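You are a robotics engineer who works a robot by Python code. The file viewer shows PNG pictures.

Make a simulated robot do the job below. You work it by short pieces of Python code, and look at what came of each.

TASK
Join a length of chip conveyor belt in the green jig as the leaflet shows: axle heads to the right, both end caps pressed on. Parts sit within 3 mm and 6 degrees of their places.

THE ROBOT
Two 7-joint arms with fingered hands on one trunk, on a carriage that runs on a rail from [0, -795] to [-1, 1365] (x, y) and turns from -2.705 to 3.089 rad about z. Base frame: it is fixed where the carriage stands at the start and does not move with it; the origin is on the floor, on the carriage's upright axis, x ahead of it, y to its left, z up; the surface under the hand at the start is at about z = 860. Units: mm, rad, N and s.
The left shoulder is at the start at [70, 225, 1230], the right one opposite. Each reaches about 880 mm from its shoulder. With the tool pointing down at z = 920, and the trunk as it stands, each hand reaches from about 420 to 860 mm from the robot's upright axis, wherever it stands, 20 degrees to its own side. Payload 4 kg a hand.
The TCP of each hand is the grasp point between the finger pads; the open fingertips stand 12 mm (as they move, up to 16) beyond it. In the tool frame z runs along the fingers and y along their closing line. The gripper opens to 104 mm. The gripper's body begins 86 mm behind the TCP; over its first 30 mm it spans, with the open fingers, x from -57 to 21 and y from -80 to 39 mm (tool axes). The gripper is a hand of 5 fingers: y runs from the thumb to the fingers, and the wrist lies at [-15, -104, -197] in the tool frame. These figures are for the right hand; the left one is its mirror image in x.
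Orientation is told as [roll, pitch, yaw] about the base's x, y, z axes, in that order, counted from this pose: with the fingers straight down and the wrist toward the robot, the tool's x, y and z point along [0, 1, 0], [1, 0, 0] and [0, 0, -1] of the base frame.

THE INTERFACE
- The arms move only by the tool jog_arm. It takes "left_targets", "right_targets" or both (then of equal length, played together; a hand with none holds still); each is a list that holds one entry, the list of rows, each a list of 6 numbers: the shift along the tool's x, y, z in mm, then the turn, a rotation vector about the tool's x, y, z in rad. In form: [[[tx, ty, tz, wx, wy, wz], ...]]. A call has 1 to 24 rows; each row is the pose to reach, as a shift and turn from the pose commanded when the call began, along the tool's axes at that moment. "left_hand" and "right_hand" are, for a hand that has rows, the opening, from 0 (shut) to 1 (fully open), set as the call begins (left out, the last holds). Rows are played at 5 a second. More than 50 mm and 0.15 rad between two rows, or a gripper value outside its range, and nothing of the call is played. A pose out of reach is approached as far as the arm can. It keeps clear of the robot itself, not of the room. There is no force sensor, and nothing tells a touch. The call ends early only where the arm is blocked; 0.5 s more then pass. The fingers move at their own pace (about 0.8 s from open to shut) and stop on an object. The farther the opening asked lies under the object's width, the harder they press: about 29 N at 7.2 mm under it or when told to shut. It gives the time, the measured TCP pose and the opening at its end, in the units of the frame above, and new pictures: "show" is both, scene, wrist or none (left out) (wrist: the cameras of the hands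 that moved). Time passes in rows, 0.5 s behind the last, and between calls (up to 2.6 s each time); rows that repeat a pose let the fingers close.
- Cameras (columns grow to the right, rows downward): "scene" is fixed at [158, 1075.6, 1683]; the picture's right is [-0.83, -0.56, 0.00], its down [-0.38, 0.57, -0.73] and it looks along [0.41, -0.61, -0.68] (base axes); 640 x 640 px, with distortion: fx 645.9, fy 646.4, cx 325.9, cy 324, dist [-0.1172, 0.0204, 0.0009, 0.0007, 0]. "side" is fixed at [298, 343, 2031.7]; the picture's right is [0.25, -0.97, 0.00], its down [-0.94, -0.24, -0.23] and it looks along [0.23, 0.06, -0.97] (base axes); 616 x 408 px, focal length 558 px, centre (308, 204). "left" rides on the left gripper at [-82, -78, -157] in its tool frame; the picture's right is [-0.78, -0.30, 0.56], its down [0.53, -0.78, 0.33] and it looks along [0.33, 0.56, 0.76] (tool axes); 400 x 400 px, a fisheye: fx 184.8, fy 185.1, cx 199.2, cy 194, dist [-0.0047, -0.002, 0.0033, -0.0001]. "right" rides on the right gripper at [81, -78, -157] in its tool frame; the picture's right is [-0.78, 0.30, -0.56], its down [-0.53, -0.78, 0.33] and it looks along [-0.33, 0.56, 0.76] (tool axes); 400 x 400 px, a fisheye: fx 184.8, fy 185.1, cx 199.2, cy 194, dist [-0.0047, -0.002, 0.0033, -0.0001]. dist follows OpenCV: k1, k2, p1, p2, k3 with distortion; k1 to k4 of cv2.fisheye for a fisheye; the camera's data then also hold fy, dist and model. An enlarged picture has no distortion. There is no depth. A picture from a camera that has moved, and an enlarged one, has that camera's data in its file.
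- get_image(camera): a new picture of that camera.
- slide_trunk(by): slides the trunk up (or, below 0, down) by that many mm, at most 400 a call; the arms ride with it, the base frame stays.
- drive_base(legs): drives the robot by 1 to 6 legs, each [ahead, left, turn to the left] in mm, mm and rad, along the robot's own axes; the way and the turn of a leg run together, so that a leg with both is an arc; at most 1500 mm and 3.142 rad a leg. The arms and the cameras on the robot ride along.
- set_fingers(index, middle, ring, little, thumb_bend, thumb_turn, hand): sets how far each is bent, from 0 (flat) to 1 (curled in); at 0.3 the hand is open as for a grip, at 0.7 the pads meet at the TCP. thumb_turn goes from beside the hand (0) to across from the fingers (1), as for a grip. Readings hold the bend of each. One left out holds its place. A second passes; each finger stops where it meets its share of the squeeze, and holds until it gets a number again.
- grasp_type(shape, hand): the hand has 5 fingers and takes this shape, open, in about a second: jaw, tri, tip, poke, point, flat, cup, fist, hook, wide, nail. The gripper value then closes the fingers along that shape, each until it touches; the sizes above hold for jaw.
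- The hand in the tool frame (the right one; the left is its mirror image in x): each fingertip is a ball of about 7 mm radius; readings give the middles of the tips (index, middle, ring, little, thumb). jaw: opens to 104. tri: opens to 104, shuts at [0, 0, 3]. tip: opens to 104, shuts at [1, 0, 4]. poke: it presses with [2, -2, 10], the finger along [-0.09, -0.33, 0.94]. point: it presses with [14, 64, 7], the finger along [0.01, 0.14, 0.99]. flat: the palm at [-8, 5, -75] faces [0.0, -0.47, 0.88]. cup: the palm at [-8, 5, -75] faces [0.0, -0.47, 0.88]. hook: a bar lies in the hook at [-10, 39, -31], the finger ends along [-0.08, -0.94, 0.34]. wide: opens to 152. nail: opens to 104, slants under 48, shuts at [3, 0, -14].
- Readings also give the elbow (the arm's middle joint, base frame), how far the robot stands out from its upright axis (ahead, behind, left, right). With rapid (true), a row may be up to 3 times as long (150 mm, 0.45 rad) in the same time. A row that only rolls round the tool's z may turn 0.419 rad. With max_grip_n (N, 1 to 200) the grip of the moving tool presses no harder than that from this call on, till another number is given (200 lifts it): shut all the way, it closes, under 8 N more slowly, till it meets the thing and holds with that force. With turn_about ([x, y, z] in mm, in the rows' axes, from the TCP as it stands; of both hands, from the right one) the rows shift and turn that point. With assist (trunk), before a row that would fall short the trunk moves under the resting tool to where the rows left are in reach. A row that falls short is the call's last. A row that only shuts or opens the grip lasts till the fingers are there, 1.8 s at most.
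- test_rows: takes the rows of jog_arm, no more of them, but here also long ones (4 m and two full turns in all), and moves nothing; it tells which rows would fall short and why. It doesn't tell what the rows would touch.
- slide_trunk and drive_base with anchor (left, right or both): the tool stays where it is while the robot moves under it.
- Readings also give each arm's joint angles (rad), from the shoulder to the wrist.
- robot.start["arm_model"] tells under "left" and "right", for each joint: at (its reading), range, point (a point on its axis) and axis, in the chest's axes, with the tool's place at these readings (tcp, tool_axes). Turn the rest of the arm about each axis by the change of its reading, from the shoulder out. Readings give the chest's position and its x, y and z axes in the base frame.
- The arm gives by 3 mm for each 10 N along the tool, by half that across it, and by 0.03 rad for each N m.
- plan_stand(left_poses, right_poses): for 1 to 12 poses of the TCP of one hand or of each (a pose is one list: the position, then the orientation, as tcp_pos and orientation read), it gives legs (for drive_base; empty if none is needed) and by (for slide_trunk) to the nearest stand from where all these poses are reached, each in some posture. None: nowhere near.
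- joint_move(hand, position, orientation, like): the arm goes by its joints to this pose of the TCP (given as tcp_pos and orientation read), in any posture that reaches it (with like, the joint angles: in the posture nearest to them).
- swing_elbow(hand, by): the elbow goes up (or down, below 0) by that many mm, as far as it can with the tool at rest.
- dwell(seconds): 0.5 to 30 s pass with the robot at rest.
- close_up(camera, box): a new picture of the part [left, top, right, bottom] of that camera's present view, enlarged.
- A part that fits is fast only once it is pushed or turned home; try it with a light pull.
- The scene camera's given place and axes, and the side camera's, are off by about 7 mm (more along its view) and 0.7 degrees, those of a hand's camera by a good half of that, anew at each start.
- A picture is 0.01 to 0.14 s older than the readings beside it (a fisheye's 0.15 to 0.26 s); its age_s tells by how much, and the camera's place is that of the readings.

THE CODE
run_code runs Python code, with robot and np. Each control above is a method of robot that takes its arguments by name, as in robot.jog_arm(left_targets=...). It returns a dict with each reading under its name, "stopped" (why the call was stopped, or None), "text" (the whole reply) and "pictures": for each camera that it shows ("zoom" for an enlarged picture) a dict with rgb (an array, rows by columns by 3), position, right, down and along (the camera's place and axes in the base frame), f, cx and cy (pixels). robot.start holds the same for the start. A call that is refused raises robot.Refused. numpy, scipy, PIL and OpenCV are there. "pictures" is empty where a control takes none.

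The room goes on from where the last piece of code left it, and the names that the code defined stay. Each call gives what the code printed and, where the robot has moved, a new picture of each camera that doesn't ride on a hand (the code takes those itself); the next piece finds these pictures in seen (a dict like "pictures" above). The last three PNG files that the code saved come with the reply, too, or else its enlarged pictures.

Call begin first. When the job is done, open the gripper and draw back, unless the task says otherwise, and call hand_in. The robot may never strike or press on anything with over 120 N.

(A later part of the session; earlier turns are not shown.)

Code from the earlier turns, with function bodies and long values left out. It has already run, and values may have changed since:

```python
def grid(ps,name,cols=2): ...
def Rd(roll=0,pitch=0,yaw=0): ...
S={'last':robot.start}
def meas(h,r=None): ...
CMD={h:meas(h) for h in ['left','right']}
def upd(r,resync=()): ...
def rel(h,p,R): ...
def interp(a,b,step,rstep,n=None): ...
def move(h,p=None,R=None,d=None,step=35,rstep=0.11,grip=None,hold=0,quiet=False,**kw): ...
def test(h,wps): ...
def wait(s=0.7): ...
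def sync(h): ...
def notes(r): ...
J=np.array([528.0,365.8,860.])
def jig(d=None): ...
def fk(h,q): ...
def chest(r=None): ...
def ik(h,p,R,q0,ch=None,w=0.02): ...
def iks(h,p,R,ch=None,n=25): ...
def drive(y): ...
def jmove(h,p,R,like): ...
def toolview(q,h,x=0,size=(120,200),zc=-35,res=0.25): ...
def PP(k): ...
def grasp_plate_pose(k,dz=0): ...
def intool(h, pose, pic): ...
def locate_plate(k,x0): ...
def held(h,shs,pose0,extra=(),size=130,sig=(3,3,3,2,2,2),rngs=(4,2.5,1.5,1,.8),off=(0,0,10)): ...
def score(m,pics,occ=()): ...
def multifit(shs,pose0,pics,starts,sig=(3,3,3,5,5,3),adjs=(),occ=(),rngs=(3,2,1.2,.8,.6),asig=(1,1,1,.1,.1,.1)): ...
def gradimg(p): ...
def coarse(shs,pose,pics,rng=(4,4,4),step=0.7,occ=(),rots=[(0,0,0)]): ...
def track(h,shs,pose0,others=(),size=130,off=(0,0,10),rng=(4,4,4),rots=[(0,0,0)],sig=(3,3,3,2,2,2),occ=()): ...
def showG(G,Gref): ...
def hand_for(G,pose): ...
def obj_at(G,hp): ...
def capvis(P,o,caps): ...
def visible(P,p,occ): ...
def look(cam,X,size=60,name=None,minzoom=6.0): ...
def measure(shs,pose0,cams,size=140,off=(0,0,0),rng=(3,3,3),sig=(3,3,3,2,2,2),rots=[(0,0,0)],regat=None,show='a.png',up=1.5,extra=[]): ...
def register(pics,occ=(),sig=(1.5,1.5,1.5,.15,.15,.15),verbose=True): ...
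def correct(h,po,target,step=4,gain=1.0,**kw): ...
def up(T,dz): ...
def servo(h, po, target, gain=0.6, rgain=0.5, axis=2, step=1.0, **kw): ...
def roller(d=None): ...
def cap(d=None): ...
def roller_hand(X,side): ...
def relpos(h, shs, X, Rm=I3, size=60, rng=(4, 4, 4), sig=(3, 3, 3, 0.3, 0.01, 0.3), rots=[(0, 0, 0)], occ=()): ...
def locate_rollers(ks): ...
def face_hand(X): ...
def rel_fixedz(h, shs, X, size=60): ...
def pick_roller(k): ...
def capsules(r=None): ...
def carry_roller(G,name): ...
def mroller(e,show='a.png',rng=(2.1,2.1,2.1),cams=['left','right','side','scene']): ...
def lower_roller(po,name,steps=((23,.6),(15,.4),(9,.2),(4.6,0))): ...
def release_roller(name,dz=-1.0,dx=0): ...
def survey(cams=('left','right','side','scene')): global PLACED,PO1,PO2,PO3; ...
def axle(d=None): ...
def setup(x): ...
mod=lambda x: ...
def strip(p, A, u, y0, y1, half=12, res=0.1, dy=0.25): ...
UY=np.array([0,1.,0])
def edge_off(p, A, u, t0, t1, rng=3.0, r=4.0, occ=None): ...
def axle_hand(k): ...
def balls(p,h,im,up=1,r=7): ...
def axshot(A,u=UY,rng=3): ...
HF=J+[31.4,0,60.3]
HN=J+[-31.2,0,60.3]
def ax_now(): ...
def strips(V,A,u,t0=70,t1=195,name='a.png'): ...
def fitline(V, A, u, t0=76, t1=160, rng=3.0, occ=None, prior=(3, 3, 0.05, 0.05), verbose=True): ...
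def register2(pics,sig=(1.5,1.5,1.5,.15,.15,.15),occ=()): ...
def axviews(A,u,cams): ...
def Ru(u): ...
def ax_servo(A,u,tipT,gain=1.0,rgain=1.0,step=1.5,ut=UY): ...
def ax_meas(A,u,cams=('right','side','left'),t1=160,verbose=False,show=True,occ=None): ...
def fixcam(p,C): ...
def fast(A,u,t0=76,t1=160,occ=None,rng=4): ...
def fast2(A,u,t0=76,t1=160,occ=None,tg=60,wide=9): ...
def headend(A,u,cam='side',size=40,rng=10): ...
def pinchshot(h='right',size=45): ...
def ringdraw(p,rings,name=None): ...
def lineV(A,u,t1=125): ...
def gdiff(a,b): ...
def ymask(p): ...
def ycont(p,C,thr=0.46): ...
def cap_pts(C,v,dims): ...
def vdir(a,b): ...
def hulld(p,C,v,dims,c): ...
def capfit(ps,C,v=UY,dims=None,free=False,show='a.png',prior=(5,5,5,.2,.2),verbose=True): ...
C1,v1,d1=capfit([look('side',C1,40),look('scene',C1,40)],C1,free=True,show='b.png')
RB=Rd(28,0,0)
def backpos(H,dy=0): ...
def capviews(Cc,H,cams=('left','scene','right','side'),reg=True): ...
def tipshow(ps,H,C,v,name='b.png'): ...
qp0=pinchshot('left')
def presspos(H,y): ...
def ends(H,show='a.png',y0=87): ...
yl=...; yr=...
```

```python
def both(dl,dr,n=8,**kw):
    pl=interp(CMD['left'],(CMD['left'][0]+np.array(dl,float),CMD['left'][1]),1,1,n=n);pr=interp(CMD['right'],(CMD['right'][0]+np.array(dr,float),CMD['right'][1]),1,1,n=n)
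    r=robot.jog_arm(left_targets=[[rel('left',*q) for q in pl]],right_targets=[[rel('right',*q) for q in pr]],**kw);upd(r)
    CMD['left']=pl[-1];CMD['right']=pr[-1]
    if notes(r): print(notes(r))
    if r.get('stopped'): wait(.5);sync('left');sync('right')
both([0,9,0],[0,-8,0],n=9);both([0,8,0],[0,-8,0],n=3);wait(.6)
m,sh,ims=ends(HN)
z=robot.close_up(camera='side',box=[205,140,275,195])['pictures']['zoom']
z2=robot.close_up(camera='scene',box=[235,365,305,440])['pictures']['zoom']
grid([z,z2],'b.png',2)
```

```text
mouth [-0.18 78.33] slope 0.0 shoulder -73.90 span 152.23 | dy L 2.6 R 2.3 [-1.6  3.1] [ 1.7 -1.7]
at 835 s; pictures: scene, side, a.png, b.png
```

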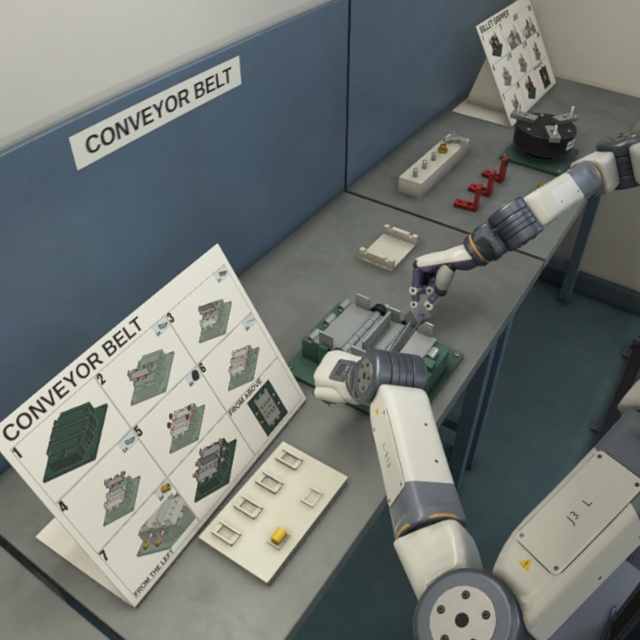

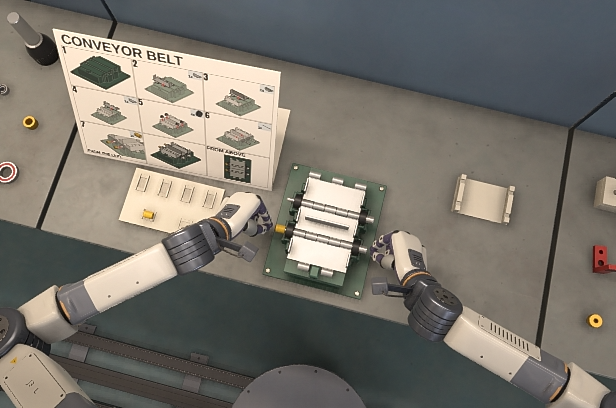

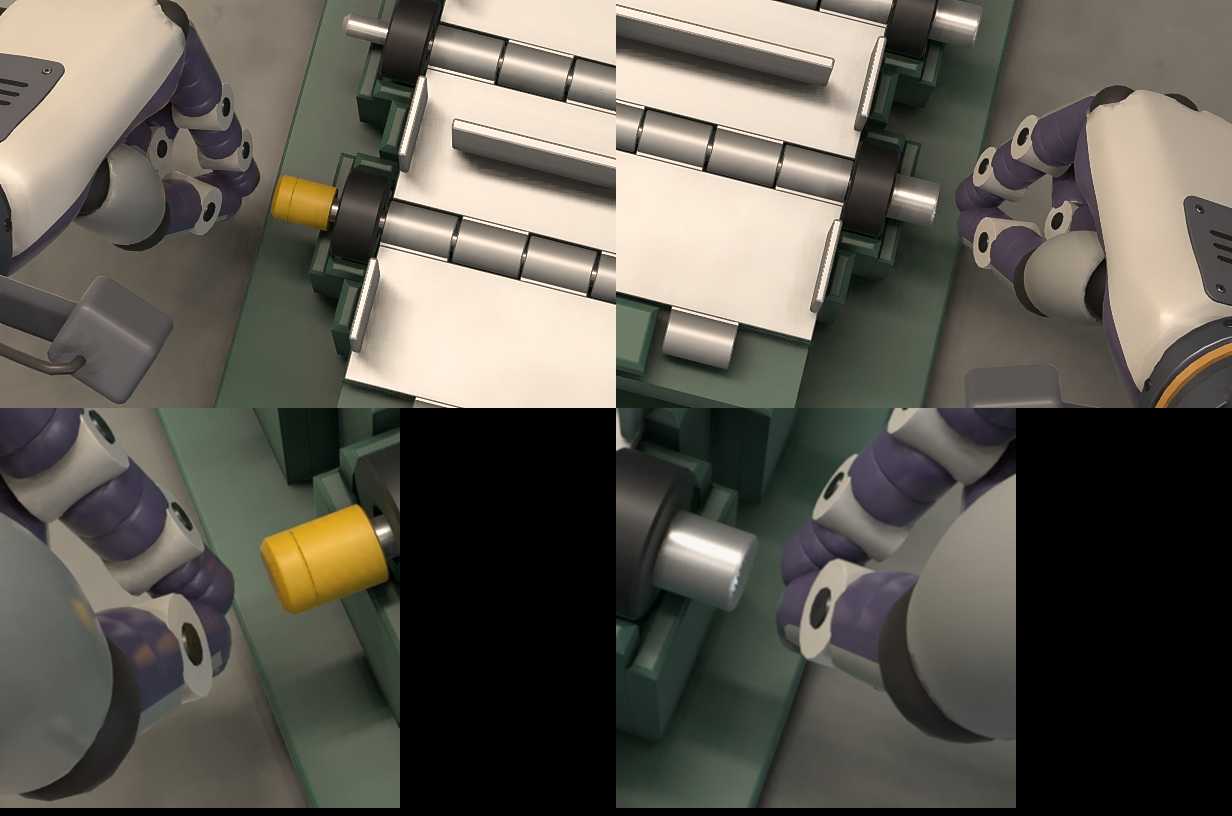

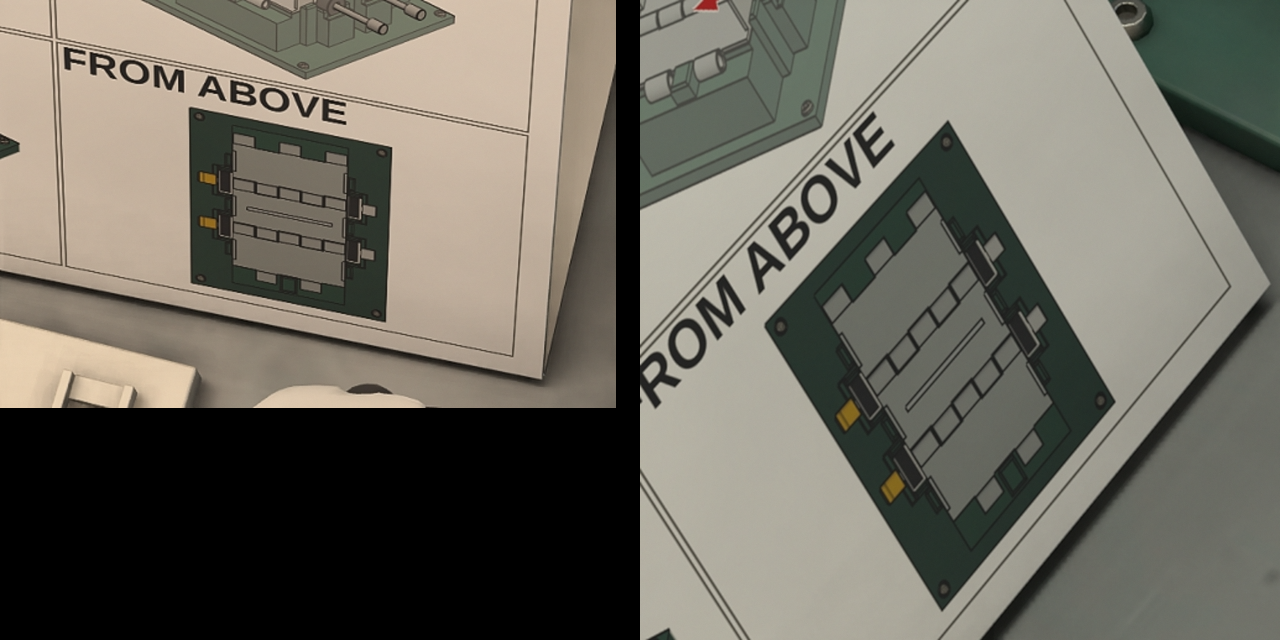

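```python
def pulltest(H):
    R=CMD['left'][1];P=lambda y:np.array([H[0]+0.5,J[1]+y,H[2]])-R@np.array([-0.4,0,3.5])
    move('left',P(116),grip=0.24,hold=4,quiet=True,max_grip_n=4)
    move('left',P(88),step=4,quiet=True);wait(.5)
    move('left',grip=0.07,hold=10,max_grip_n=4);wait(.5);a=ends(H,None)
    move('left',d=[0,4,0],step=.8,quiet=True);wait(.6);b=ends(H,None);print(S['last']['left_finger_gap'])
    if b[0]-a[0]<2.5: move('left',d=[0,4,0],step=.8,quiet=True);wait(.6);b=ends(H,None);print(S['last']['left_finger_gap'])
    grid([a[2][0],b[2][0],a[2][2],b[2][2]],'a.png',2)
pulltest(HN)
```

```text
left pos [496.9 457.4 923.2] rpy [-25.1   -0.06  -0.11] err [-0.4   1.76 -0.1 ] [-0.1  -0.06 -0.11] gap 10.8
mouth [-0.93 78.27] slope -0.4 shoulder -73.90 span 152.17 | dy L 1.8 R 2.3 [-1.1  0.6] [ 1.7 -1.7]
mouth [-1.29 78.26] slope -0.8 shoulder -73.90 span 152.16 | dy L -1.3 R 1.9 [-1.1 -0.9] [ 1.7 -1.7]
10.3
mouth [-1.23 78.26] slope -1.1 shoulder -73.90 span 152.16 | dy L -1.5 R 0.6 [-0.6 -2.4] [ 1.7 -1.7]
8.6
at 845 s; pictures: scene, side, a.png
```

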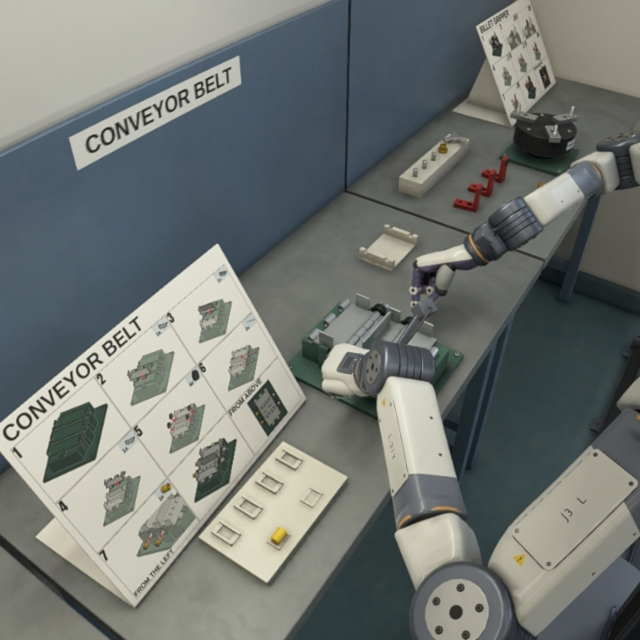

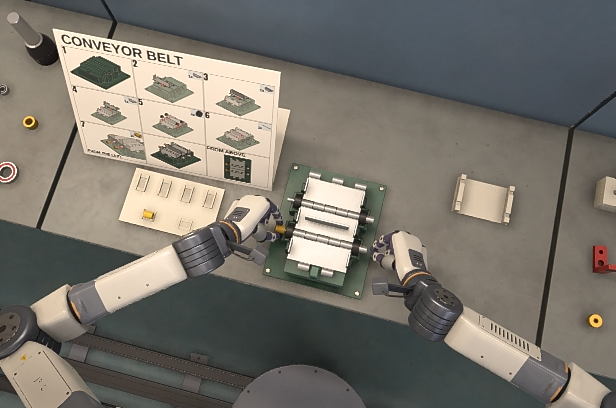

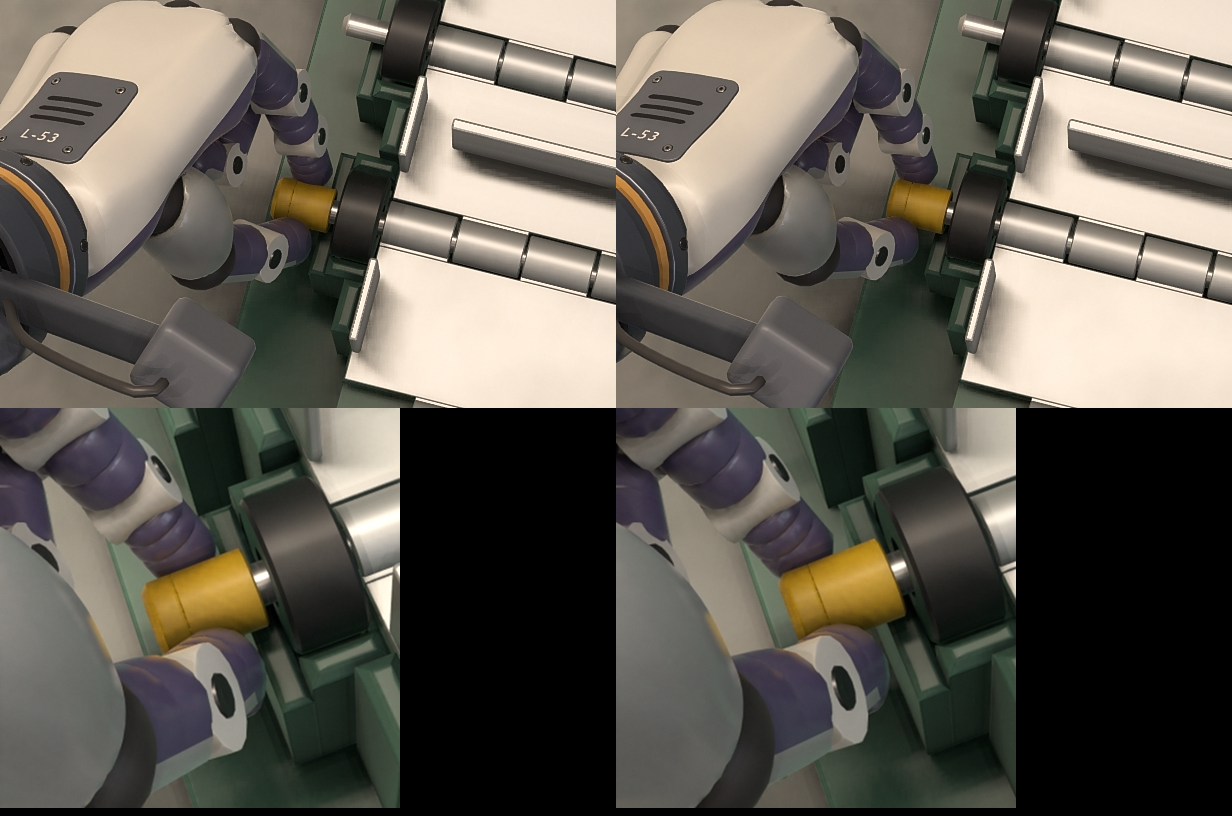

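```python
move('left',grip=0.23,hold=4,quiet=True)
move('left',d=[0,25,0],step=6,quiet=True);move('left',d=[0,10,35],step=10,quiet=True)
move('right',backpos(HF,-14),RB,step=15,quiet=True);move('right',backpos(HF,-3),step=3,quiet=True);move('right',backpos(HF,0.3),step=1)
print(test('left',[(np.array([480,600,960.]),Rd(0,0,0)),(np.array([464.6,737,905.]),Rd(0,0,0)),(np.array([464.6,737,884.]),Rd(0,0,0))])['text'][:60])
move('left',[480,600,960],Rd(0,0,0),quiet=True);move('left',[464.6,737,950],quiet=True)
move('left',[464.6,737,904],step=12);wait(.8)
ql=look('left',C1,45)
Cl,vl,_=capfit([ql],C1,show=None);print(Cl-meas('left')[0])
grid([ql,look('side',C1,40),pinchshot('right')],'a.png',3)
```

```text
right pos [559.4 264.8 921.3] rpy [27.96 -0.11  0.06] err [-1.   -1.12 -2.03] [-0.04 -0.11  0.06] gap 0.1
every row is in reach
left fingertips at the last pose, as now bent (base frame): [[482.0, 737.0, 880.0], [459.0, 745.0, 932.0], [456.0, 762.0, 939.0], [455.0, 773.0, 946.0], [443.0, 737.0, 881.0]]
every row is in reach
left fingertips at the last pose, as n
left pos [462.7 736.5 903.9] rpy [0.   0.   0.11] err [-1.9 -0.5 -0.1] [-0.   -0.    0.11] gap 23.5
cap [461.49 733.9  881.83] relJ [-66.51 368.1   21.83] slope [-2.91  7.15] dims [ 7.4 19.8  0.6  2. ] [('left', 0.73)]
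[ -1.11  -2.7  -22.47]
at 858 s; pictures: scene, side, a.png
```

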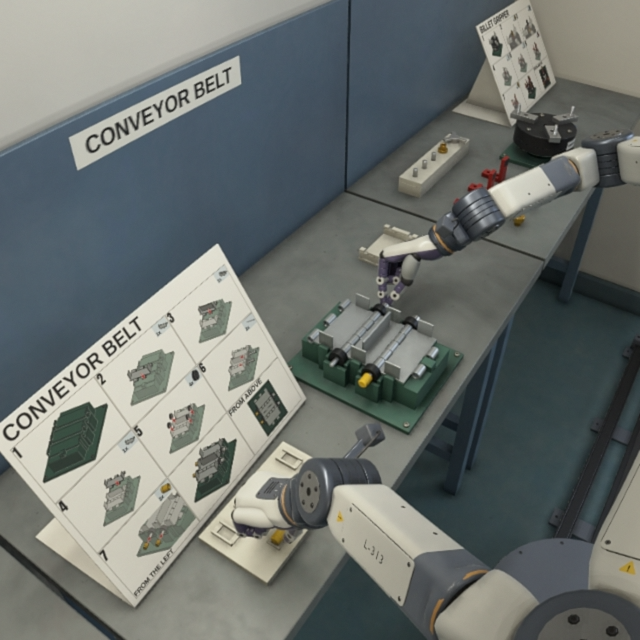

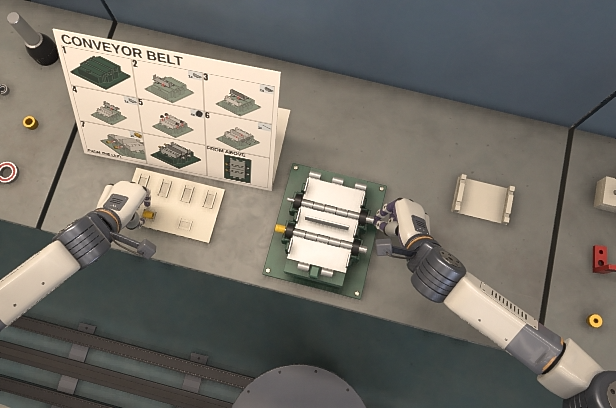

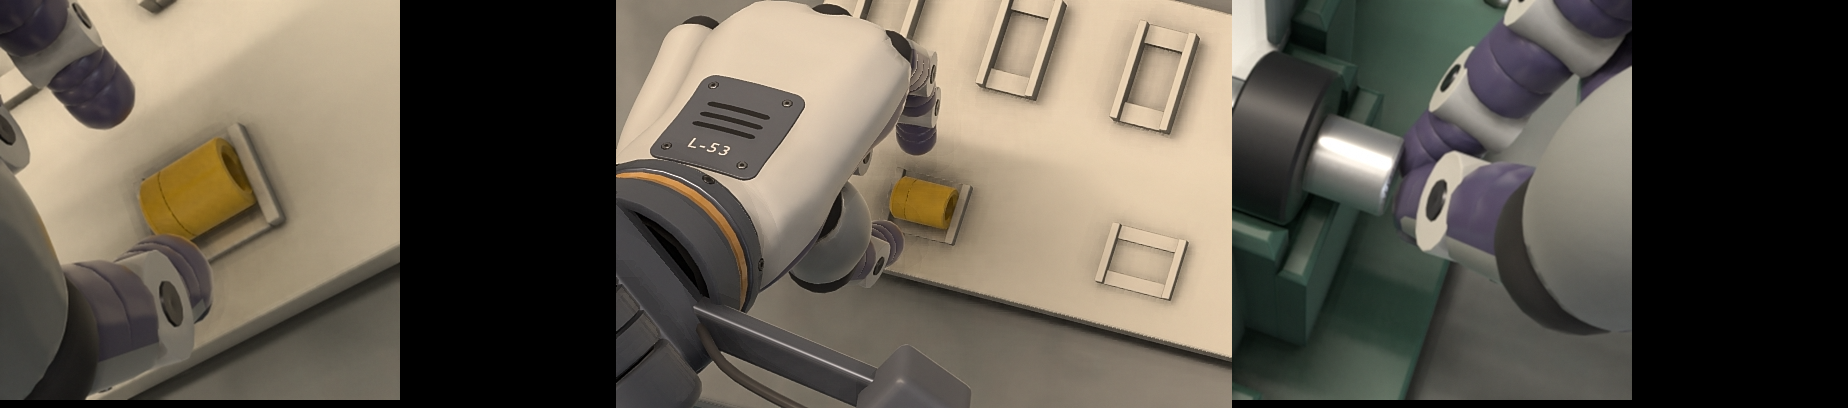

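```python
move('left',[463.6,737,885.0],step=3);wait(.8)
ql=look('left',C1,45)
Cl,vl,_=capfit([ql],C1,show=None);print(Cl-meas('left')[0])
move('left',grip=0.07,hold=10,max_grip_n=6);wait(.5)
qa=pinchshot('left');print(S['last']['left_fingertips'])
move('left',d=[0,0,14],step=2.5);wait(.8)
print(S['last']['left_fingertips'])
qb=pinchshot('left')
Cl,vl,_=capfit([qb],C1+[0,0,14],show=None);print(Cl-meas('left')[0])
grid([ql,qa,qb,look('side',C1,40)],'a.png',2)
```

```text
left pos [462.6 737.6 885.4] rpy [0.   0.   0.06] err [-1.   0.6  0.4] [-0.   -0.    0.06] gap 23.5
cap [461.23 733.99 883.57] relJ [-66.77 368.19  23.57] slope [-3.17  9.8 ] dims [ 7.4 19.8  0.6  2. ] [('left', 0.64)]
[-1.37 -3.61 -1.93]
left pos [462.7 737.5 885.7] rpy [0.   0.   0.11] err [-0.9  0.5  0.7] [-0.   -0.    0.11] gap 12.1
[[-1.6, 11.5, 4.3], [7.9, -3.0, -59.4], [24.7, -4.0, -66.8], [37.4, -6.5, -70.3], [-0.1, -13.0, 2.7]]
left pos [461.4 738.6 899.9] rpy [0.11 0.   0.06] err [-2.2  1.6  0.9] [0.11 0.   0.06] gap 12.1
[[-1.6, 11.5, 4.3], [7.9, -3.0, -59.4], [24.7, -4.0, -66.8], [37.4, -6.5, -70.3], [-0.1, -13.0, 2.7]]
cap [459.66 736.33 893.2 ] relJ [-68.34 370.53  33.2 ] slope [ 0.89 -0.25] dims [ 7.4 19.8  0.6  2. ] [('left', 0.77)]
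[-1.84 -2.27 -6.7 ]
at 867 s; pictures: scene, side, a.png
```

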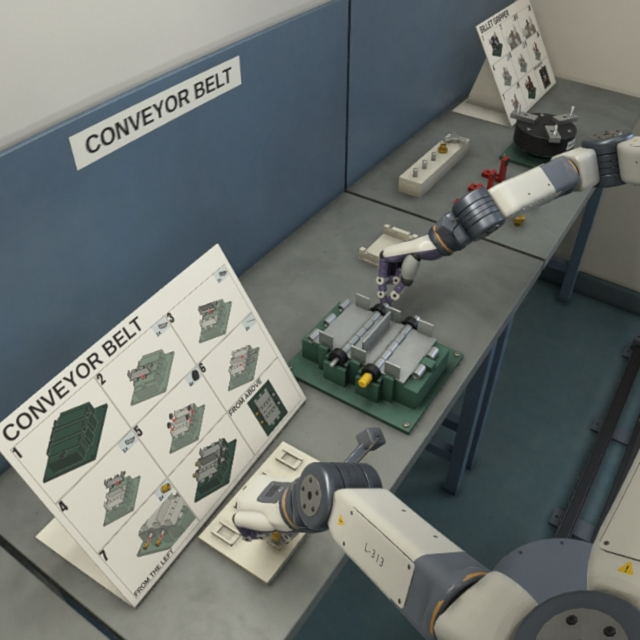

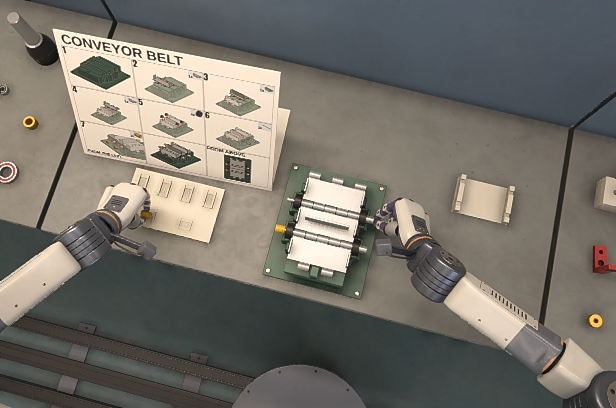

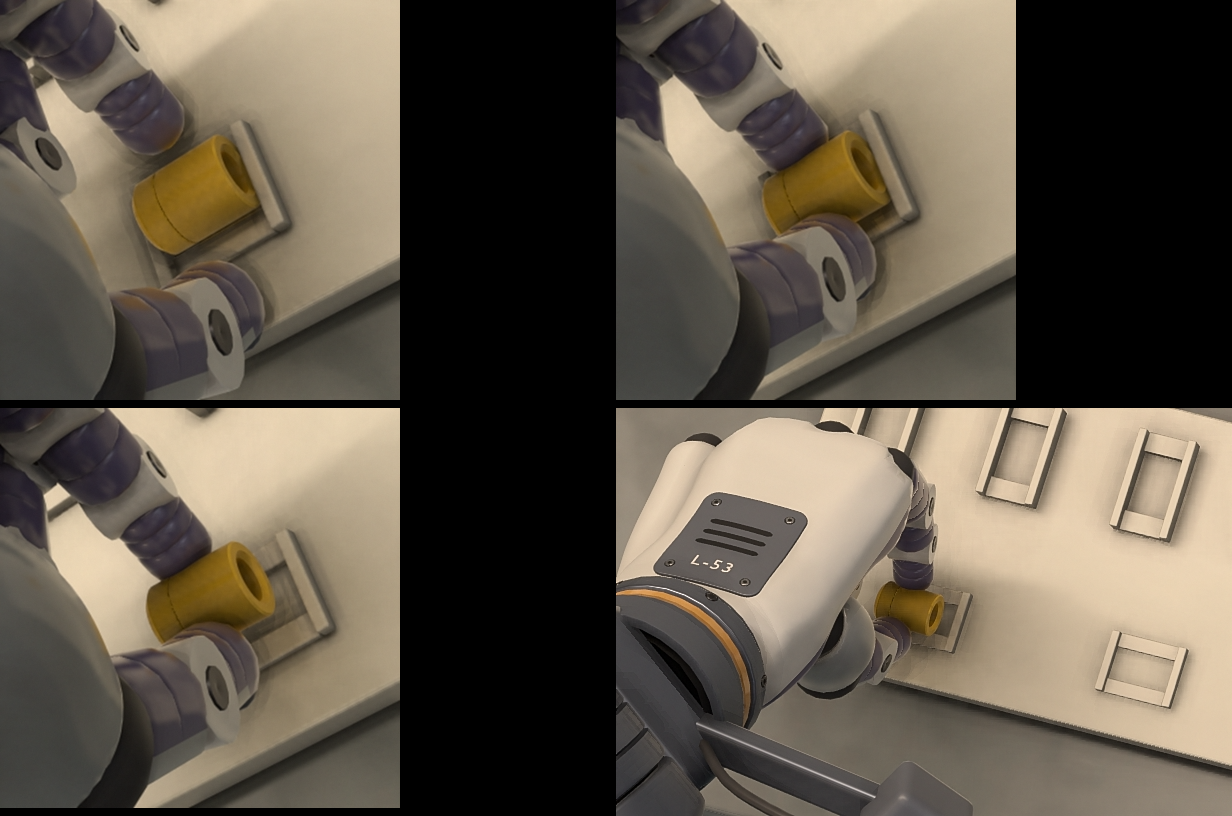

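```python
res=[]
for k in range(3):
    q=pinchshot('left');qs=look('side',C1+[0,0,14],40);qc=look('scene',C1+[0,0,14],40)
    Cl,vl,_=capfit([q],C1+[0,0,14],show=None,verbose=False);print(Cl-meas('left')[0],S['last']['left_finger_gap'],np.array(S['last']['left_fingertips'])[[0,4]].tolist());res.append(q)
    if k<2: wait(4)
Cl,vl,_=capfit([qs,qc],C1+[0,0,14],show='b.png');print(Cl-meas('left')[0])
grid(res+[qp0],'a.png',4)
```

```text
[-1.85 -2.27 -6.71] 12.1 [[-1.6, 11.5, 4.3], [-0.1, -13.0, 2.7]]
[-1.31 -2.33 -6.77] 11.5 [[-1.8, 11.3, 3.8], [-0.7, -12.4, 1.9]]
[-2.04 -2.44 -7.36] 8.7 [[-1.8, 10.6, 4.0], [0.1, -13.3, 3.3]]
cap [460.8  734.76 893.49] relJ [-67.2  368.96  33.49] slope [-0.62  0.83] dims [ 7.4 19.8  0.6  2. ] [('side', 0.65), ('scene', 0.3)]
[-0.7  -3.84 -6.31]
at 875 s; pictures: scene, side, b.png, a.png
```

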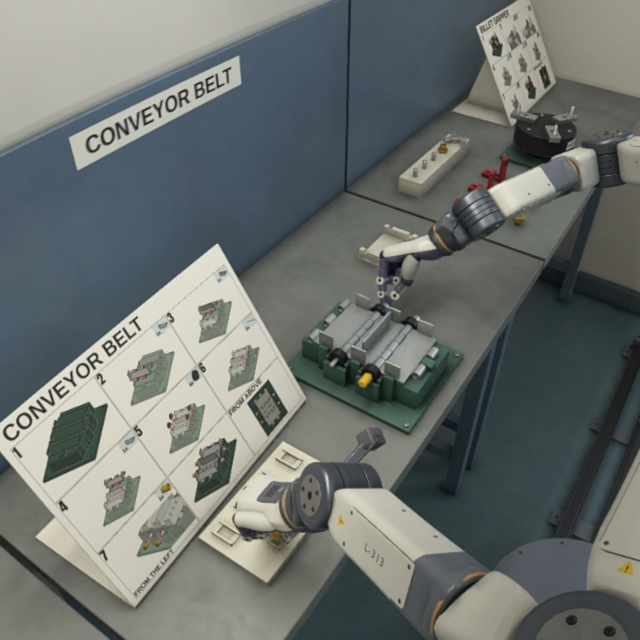

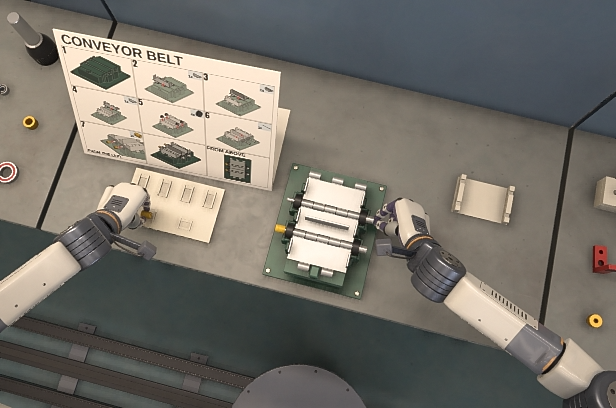

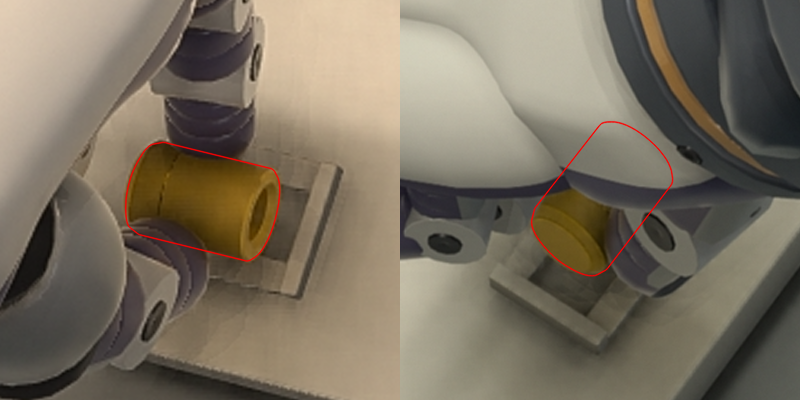

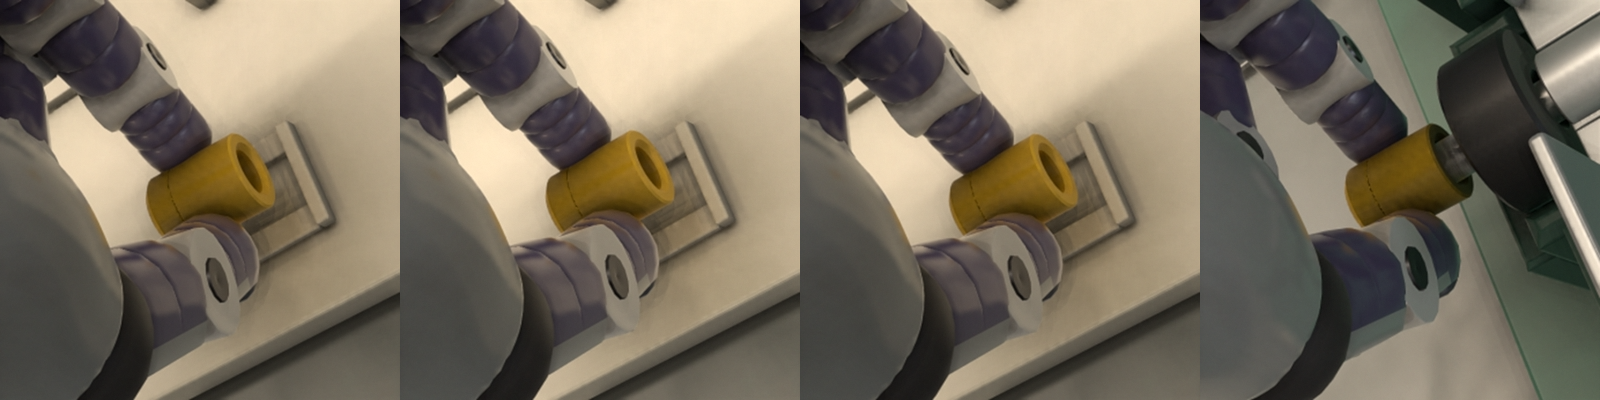

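```python
move('left',d=[4,-42,-6],step=12,quiet=True)
move('left',[467.6,695,886.0],step=2.5);wait(.4)
move('left',grip=0.18,hold=4,quiet=True,max_grip_n=6)
move('left',[467.6,695,882.9],step=1.5);wait(.7)
C2=np.array([465.5,693,879.5])
ql=look('left',C2,45)
Cl,vl,_=capfit([ql],C2,show=None);print(Cl-meas('left')[0],S['last']['left_finger_gap'])
grid([ql,look('side',C2,40)],'a.png',2)
```

```text
left pos [466.6 695.6 886.4] rpy [0.   0.   0.06] err [-1.   0.6  0.4] [-0.   -0.    0.06] gap 9.4
Traceback (most recent call last):
  File "code135", line 2, in <module>
    move('left',[467.6,695,886.0],step=2.5);wait(.4)
                                            ~~~~^^^^
  File "code12", line 17, in wait
    def wait(s=0.7): return upd(robot.dwell(seconds=s))
                                ~~~~~~~~~~~^^^^^^^^^^^
Refused: 0.4 is not a number from 0.5 to 30
at 877 s; pictures: scene, side
```

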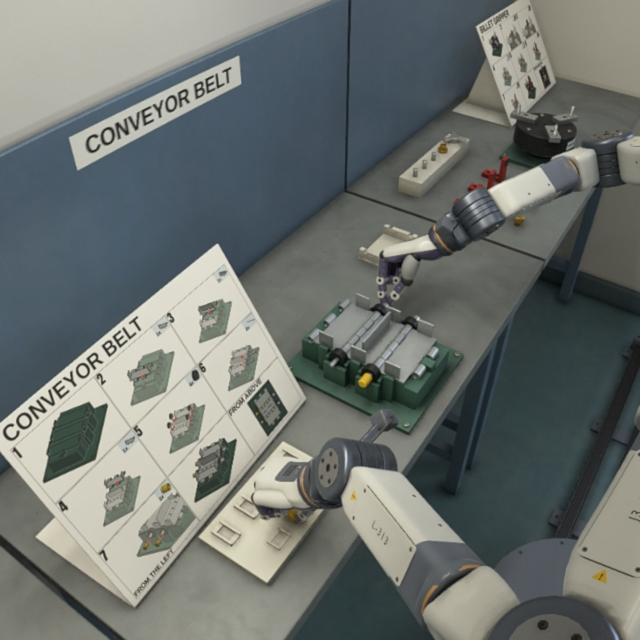

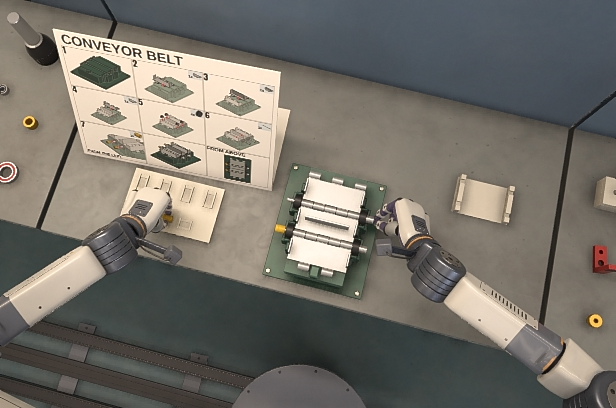

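```python
move('left',grip=0.18,hold=4,quiet=True,max_grip_n=6)
move('left',[467.6,695,882.9],step=1.5);wait(.7)
C2=np.array([465.5,693,879.5])
ql=look('left',C2,45)
Cl,vl,_=capfit([ql],C2,show=None);print(Cl-meas('left')[0],S['last']['left_finger_gap'])
grid([ql,look('side',C2,40)],'a.png',2)
```

```text
left pos [466.9 695.6 885.3] rpy [ 0.   -0.11  0.11] err [-0.7  0.6  2.4] [ 0.   -0.11  0.11] gap 18.2
cap [466.86 693.91 879.52] relJ [-61.14 328.11  19.52] slope [ 2.27 -1.72] dims [ 7.4 19.8  0.6  2. ] [('left', 0.93)]
[ 0.86 -1.69 -5.08] 21.9
at 880 s; pictures: scene, side, a.png
```

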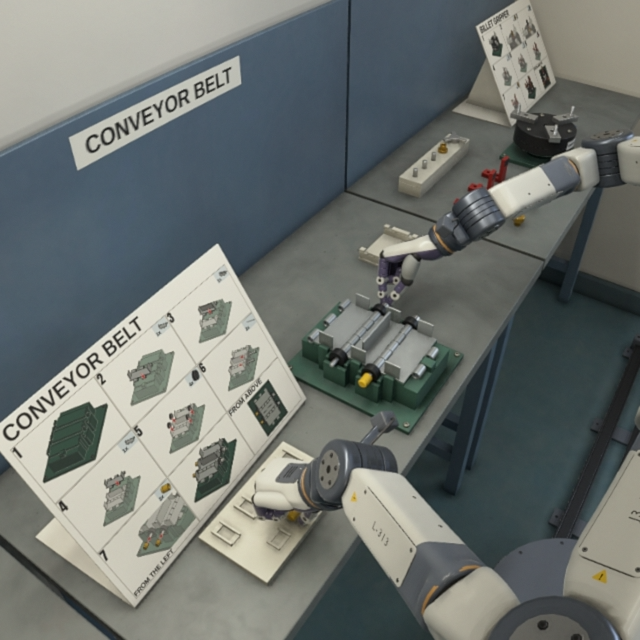

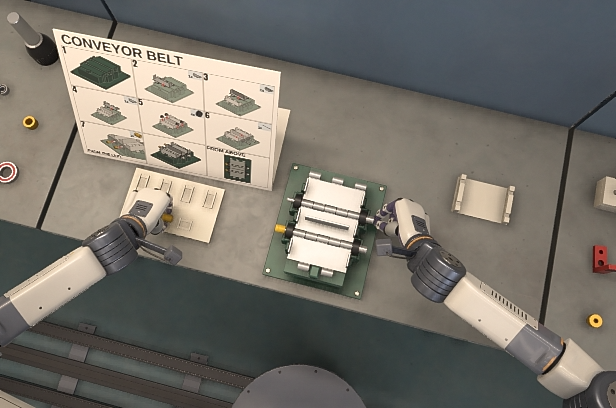

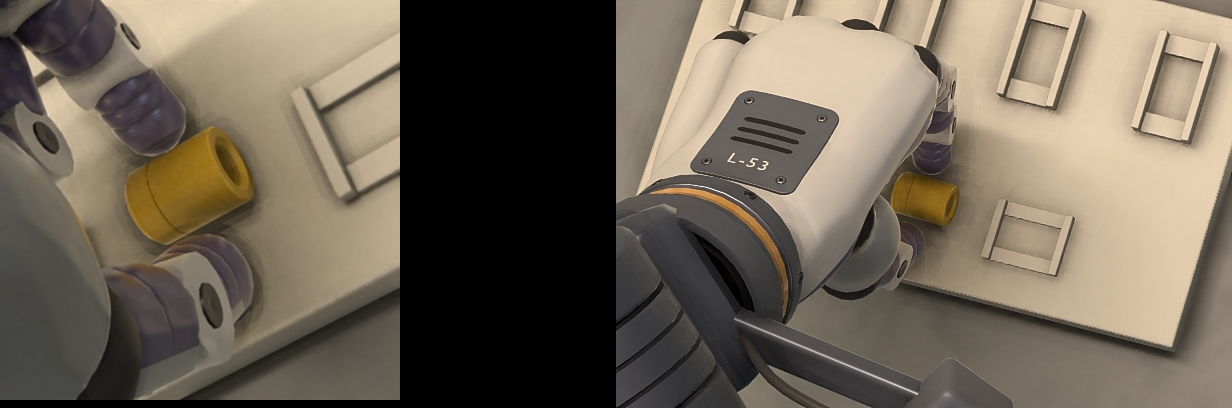

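```python
move('left',d=[0.3,0.6,0.5],quiet=True)
move('left',grip=0.07,hold=10,max_grip_n=5);wait(.5)
qa=pinchshot('left');print(S['last']['left_fingertips'])
move('left',d=[0,0,12],step=2.5);wait(.8)
res=[qa]
for k in range(2):
    q=pinchshot('left')
    Cl,vl,_=capfit([q],C2+[0,0,11],show=None,verbose=False);print(Cl-meas('left')[0],np.degrees(vl[[0,2]]),S['last']['left_finger_gap'],np.array(S['last']['left_fingertips'])[[0,4]].tolist());res.append(q)
    if k<1: wait(4)
grid(res,'a.png',3)
```

```text
left pos [465.8 695.6 884.4] rpy [0.06 0.06 0.11] err [-2.1  0.   1. ] [0.06 0.06 0.11] gap 16.1
[[-0.9, 13.0, 2.6], [8.3, -3.0, -56.5], [25.3, -4.2, -64.4], [37.0, -5.7, -69.2], [0.0, -13.4, 3.0]]
left pos [466.2 696.3 896.1] rpy [0.06 0.06 0.23] err [-1.7  0.7  0.7] [0.06 0.06 0.23] gap 16.1
[-0.55 -3.19 -3.83] [ 0.7  -1.11] 16.1 [[-0.9, 13.0, 2.6], [0.0, -13.4, 3.0]]
[-0.53 -3.17 -3.9 ] [ 0.72 -1.12] 16.1 [[-0.9, 13.0, 2.6], [0.0, -13.4, 3.0]]
at 890 s; pictures: scene, side, a.png
```

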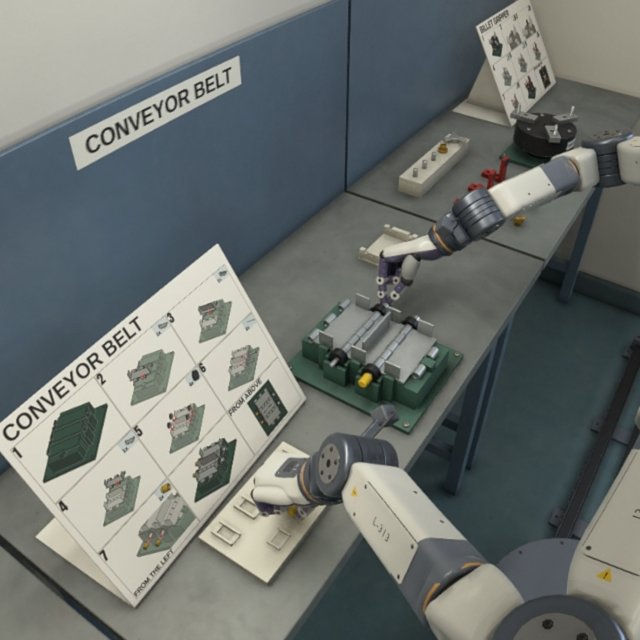

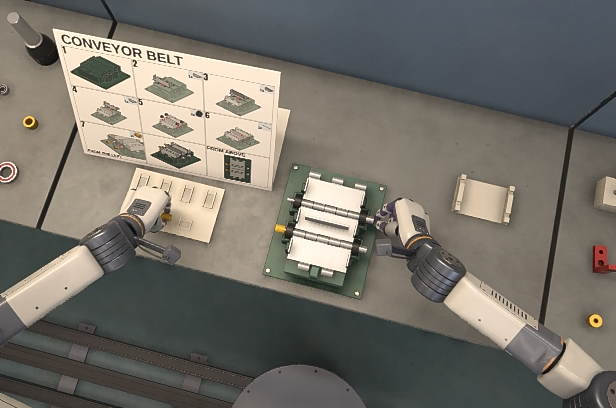

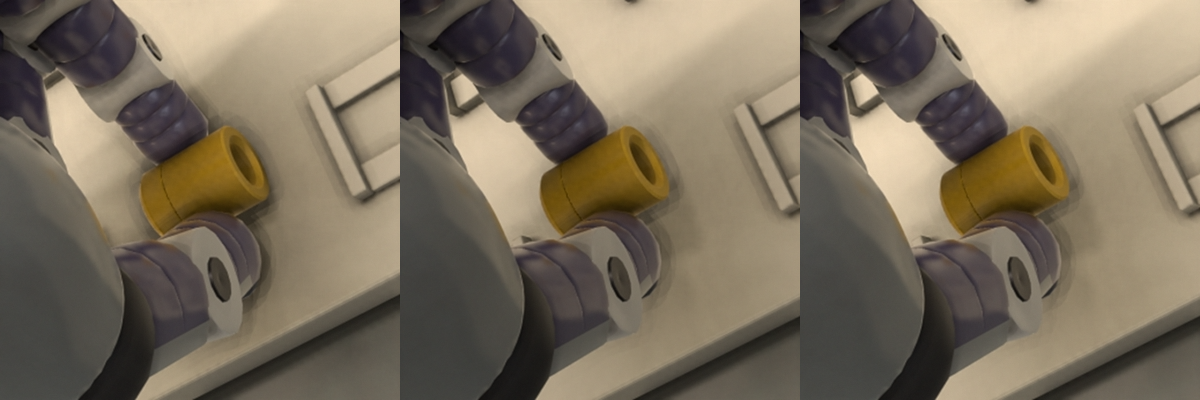

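```python
move('left',d=[0,0,45],step=10,quiet=True)
move('left',[500,520,945],step=20,quiet=True)
move('left',[HF[0]+1.5,482,945],step=15,quiet=True)
move('left',[HF[0]+1.5,480.5,HF[2]+4],step=5);wait(.8)
Cc=meas('left')[0]+[-0.5,-3.2,-3.9]
ps=capviews(Cc,HF)
Cc,vc,_=capfit(ps,Cc,show=None);print('mouth',Cc-vc*9.9-HF)
for p in ps: print(p['cam'],edge_off(p,HF,UY,80,88,rng=2))
tipshow(ps,HF,Cc,vc)
```

```text
left pos [560.1 482.3 924. ] rpy [0.17 0.06 0.23] err [-0.8  1.8 -0.3] [0.17 0.06 0.23] gap 16.1
  left [ 1.16  1.58  0.79 -0.32 -0.04 -0.05  0.4 ]
  right [-0.71  0.61 -1.1   0.04  0.   -0.01  0.42]
cap [560.23 479.11 920.57] relJ [ 32.23 113.31  60.57] slope [-0.99  2.76] dims [ 7.4 19.8  0.6  2. ] [('left', 0.63), ('scene', 0.68), ('right', 0.34), ('side', 0.34)]
mouth [  1.   103.43  -0.2 ]
left (np.float64(-2.842170943040401e-14), np.float64(5.622745872081022), array([ 0.91, -0.  ,  0.42]))
scene None
right (np.float64(-1.9000000000000217), np.float64(1.9924944095485941), array([ 0.91, -0.  ,  0.41]))
side (np.float64(0.19999999999997087), np.float64(5.497549423056159), array([ 0.97, -0.  ,  0.23]))
at 897 s; pictures: scene, side, b.png
```

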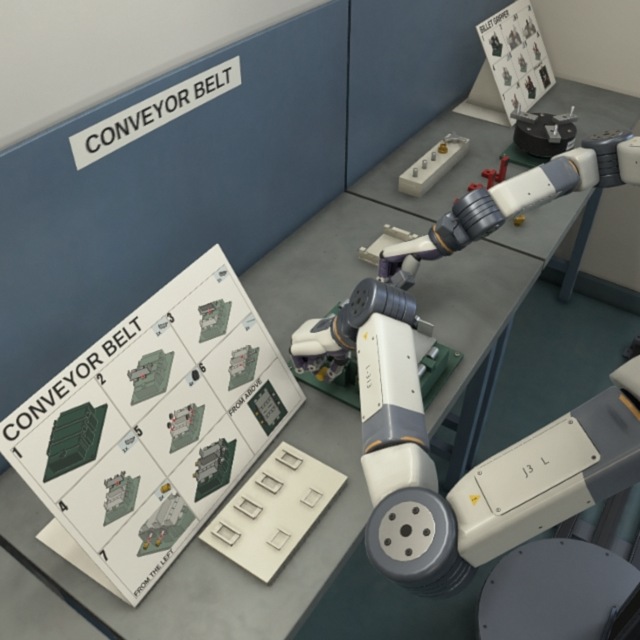

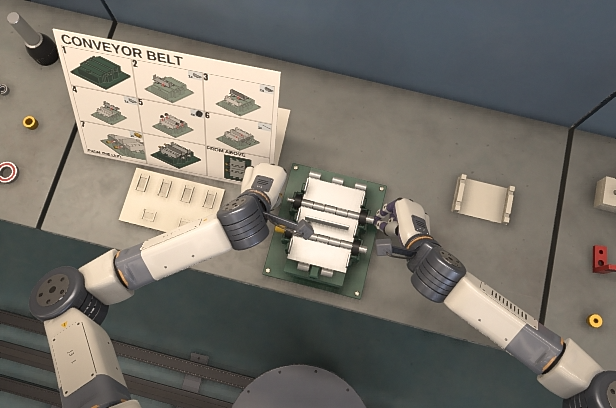

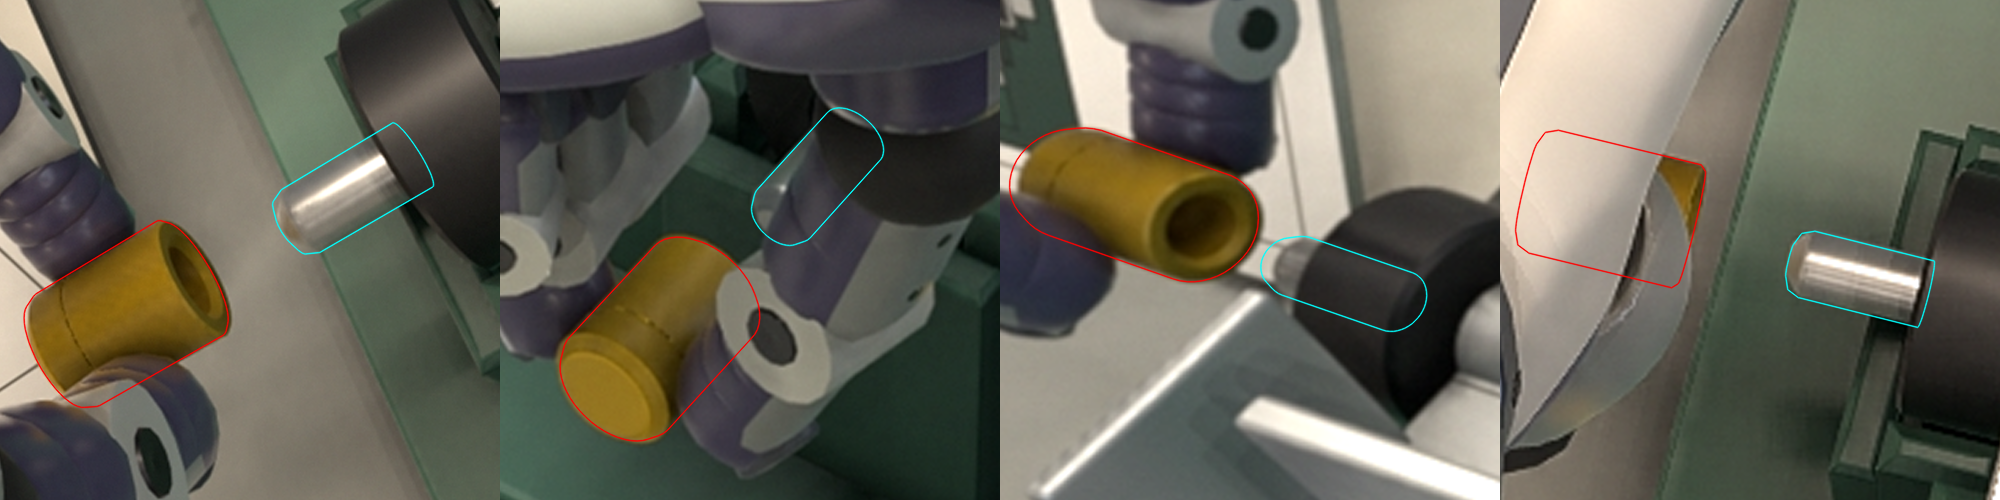

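```python
move('right',d=[0,0.7,0.3],quiet=True)
move('left',d=[-0.7,-10,-0.3],step=2,quiet=True);wait(.7);qa=look('left',HF+[0,98,0],45);Cc=Cc+[-.7,-10,-.3]
C_,v_,_=capfit([look('scene',Cc,40),look('side',Cc,40)],Cc,show=None,prior=(3,3,3,.03,.03));e=C_-v_*9.9-HF;print('mouth',e)
if abs(e[0]-.3)<1.0 and abs(e[2]+.5)<1.2:
    move('left',d=[0,-10,0],step=1.2);wait(.7);Cc=Cc+[0,-10,0]
qb=look('left',HF+[0,98,0],45)
qs=look('side',Cc,40);qc=look('scene',Cc,40)
C_,v_,_=capfit([qc,qs],Cc,show=None,prior=(1,5,1,.03,.03));print('mouth',C_-v_*9.9-HF)
grid([qa,qb,pinchshot('right'),qs,qc],'a.png',3)
```

```text
cap [559.53 469.04 921.58] relJ [ 31.53 103.24  61.58] slope [0.9  0.26] dims [ 7.4 19.8  0.6  2. ] [('scene', 0.69), ('side', 0.59)]
mouth [-0.02 93.35  1.24]
cap [559.54 469.03 921.56] relJ [ 31.54 103.23  61.56] slope [0.89 0.31] dims [ 7.4 19.8  0.6  2. ] [('scene', 0.68), ('side', 0.59)]
mouth [-0.02 93.34  1.2 ]
at 900 s; pictures: scene, side, a.png
```

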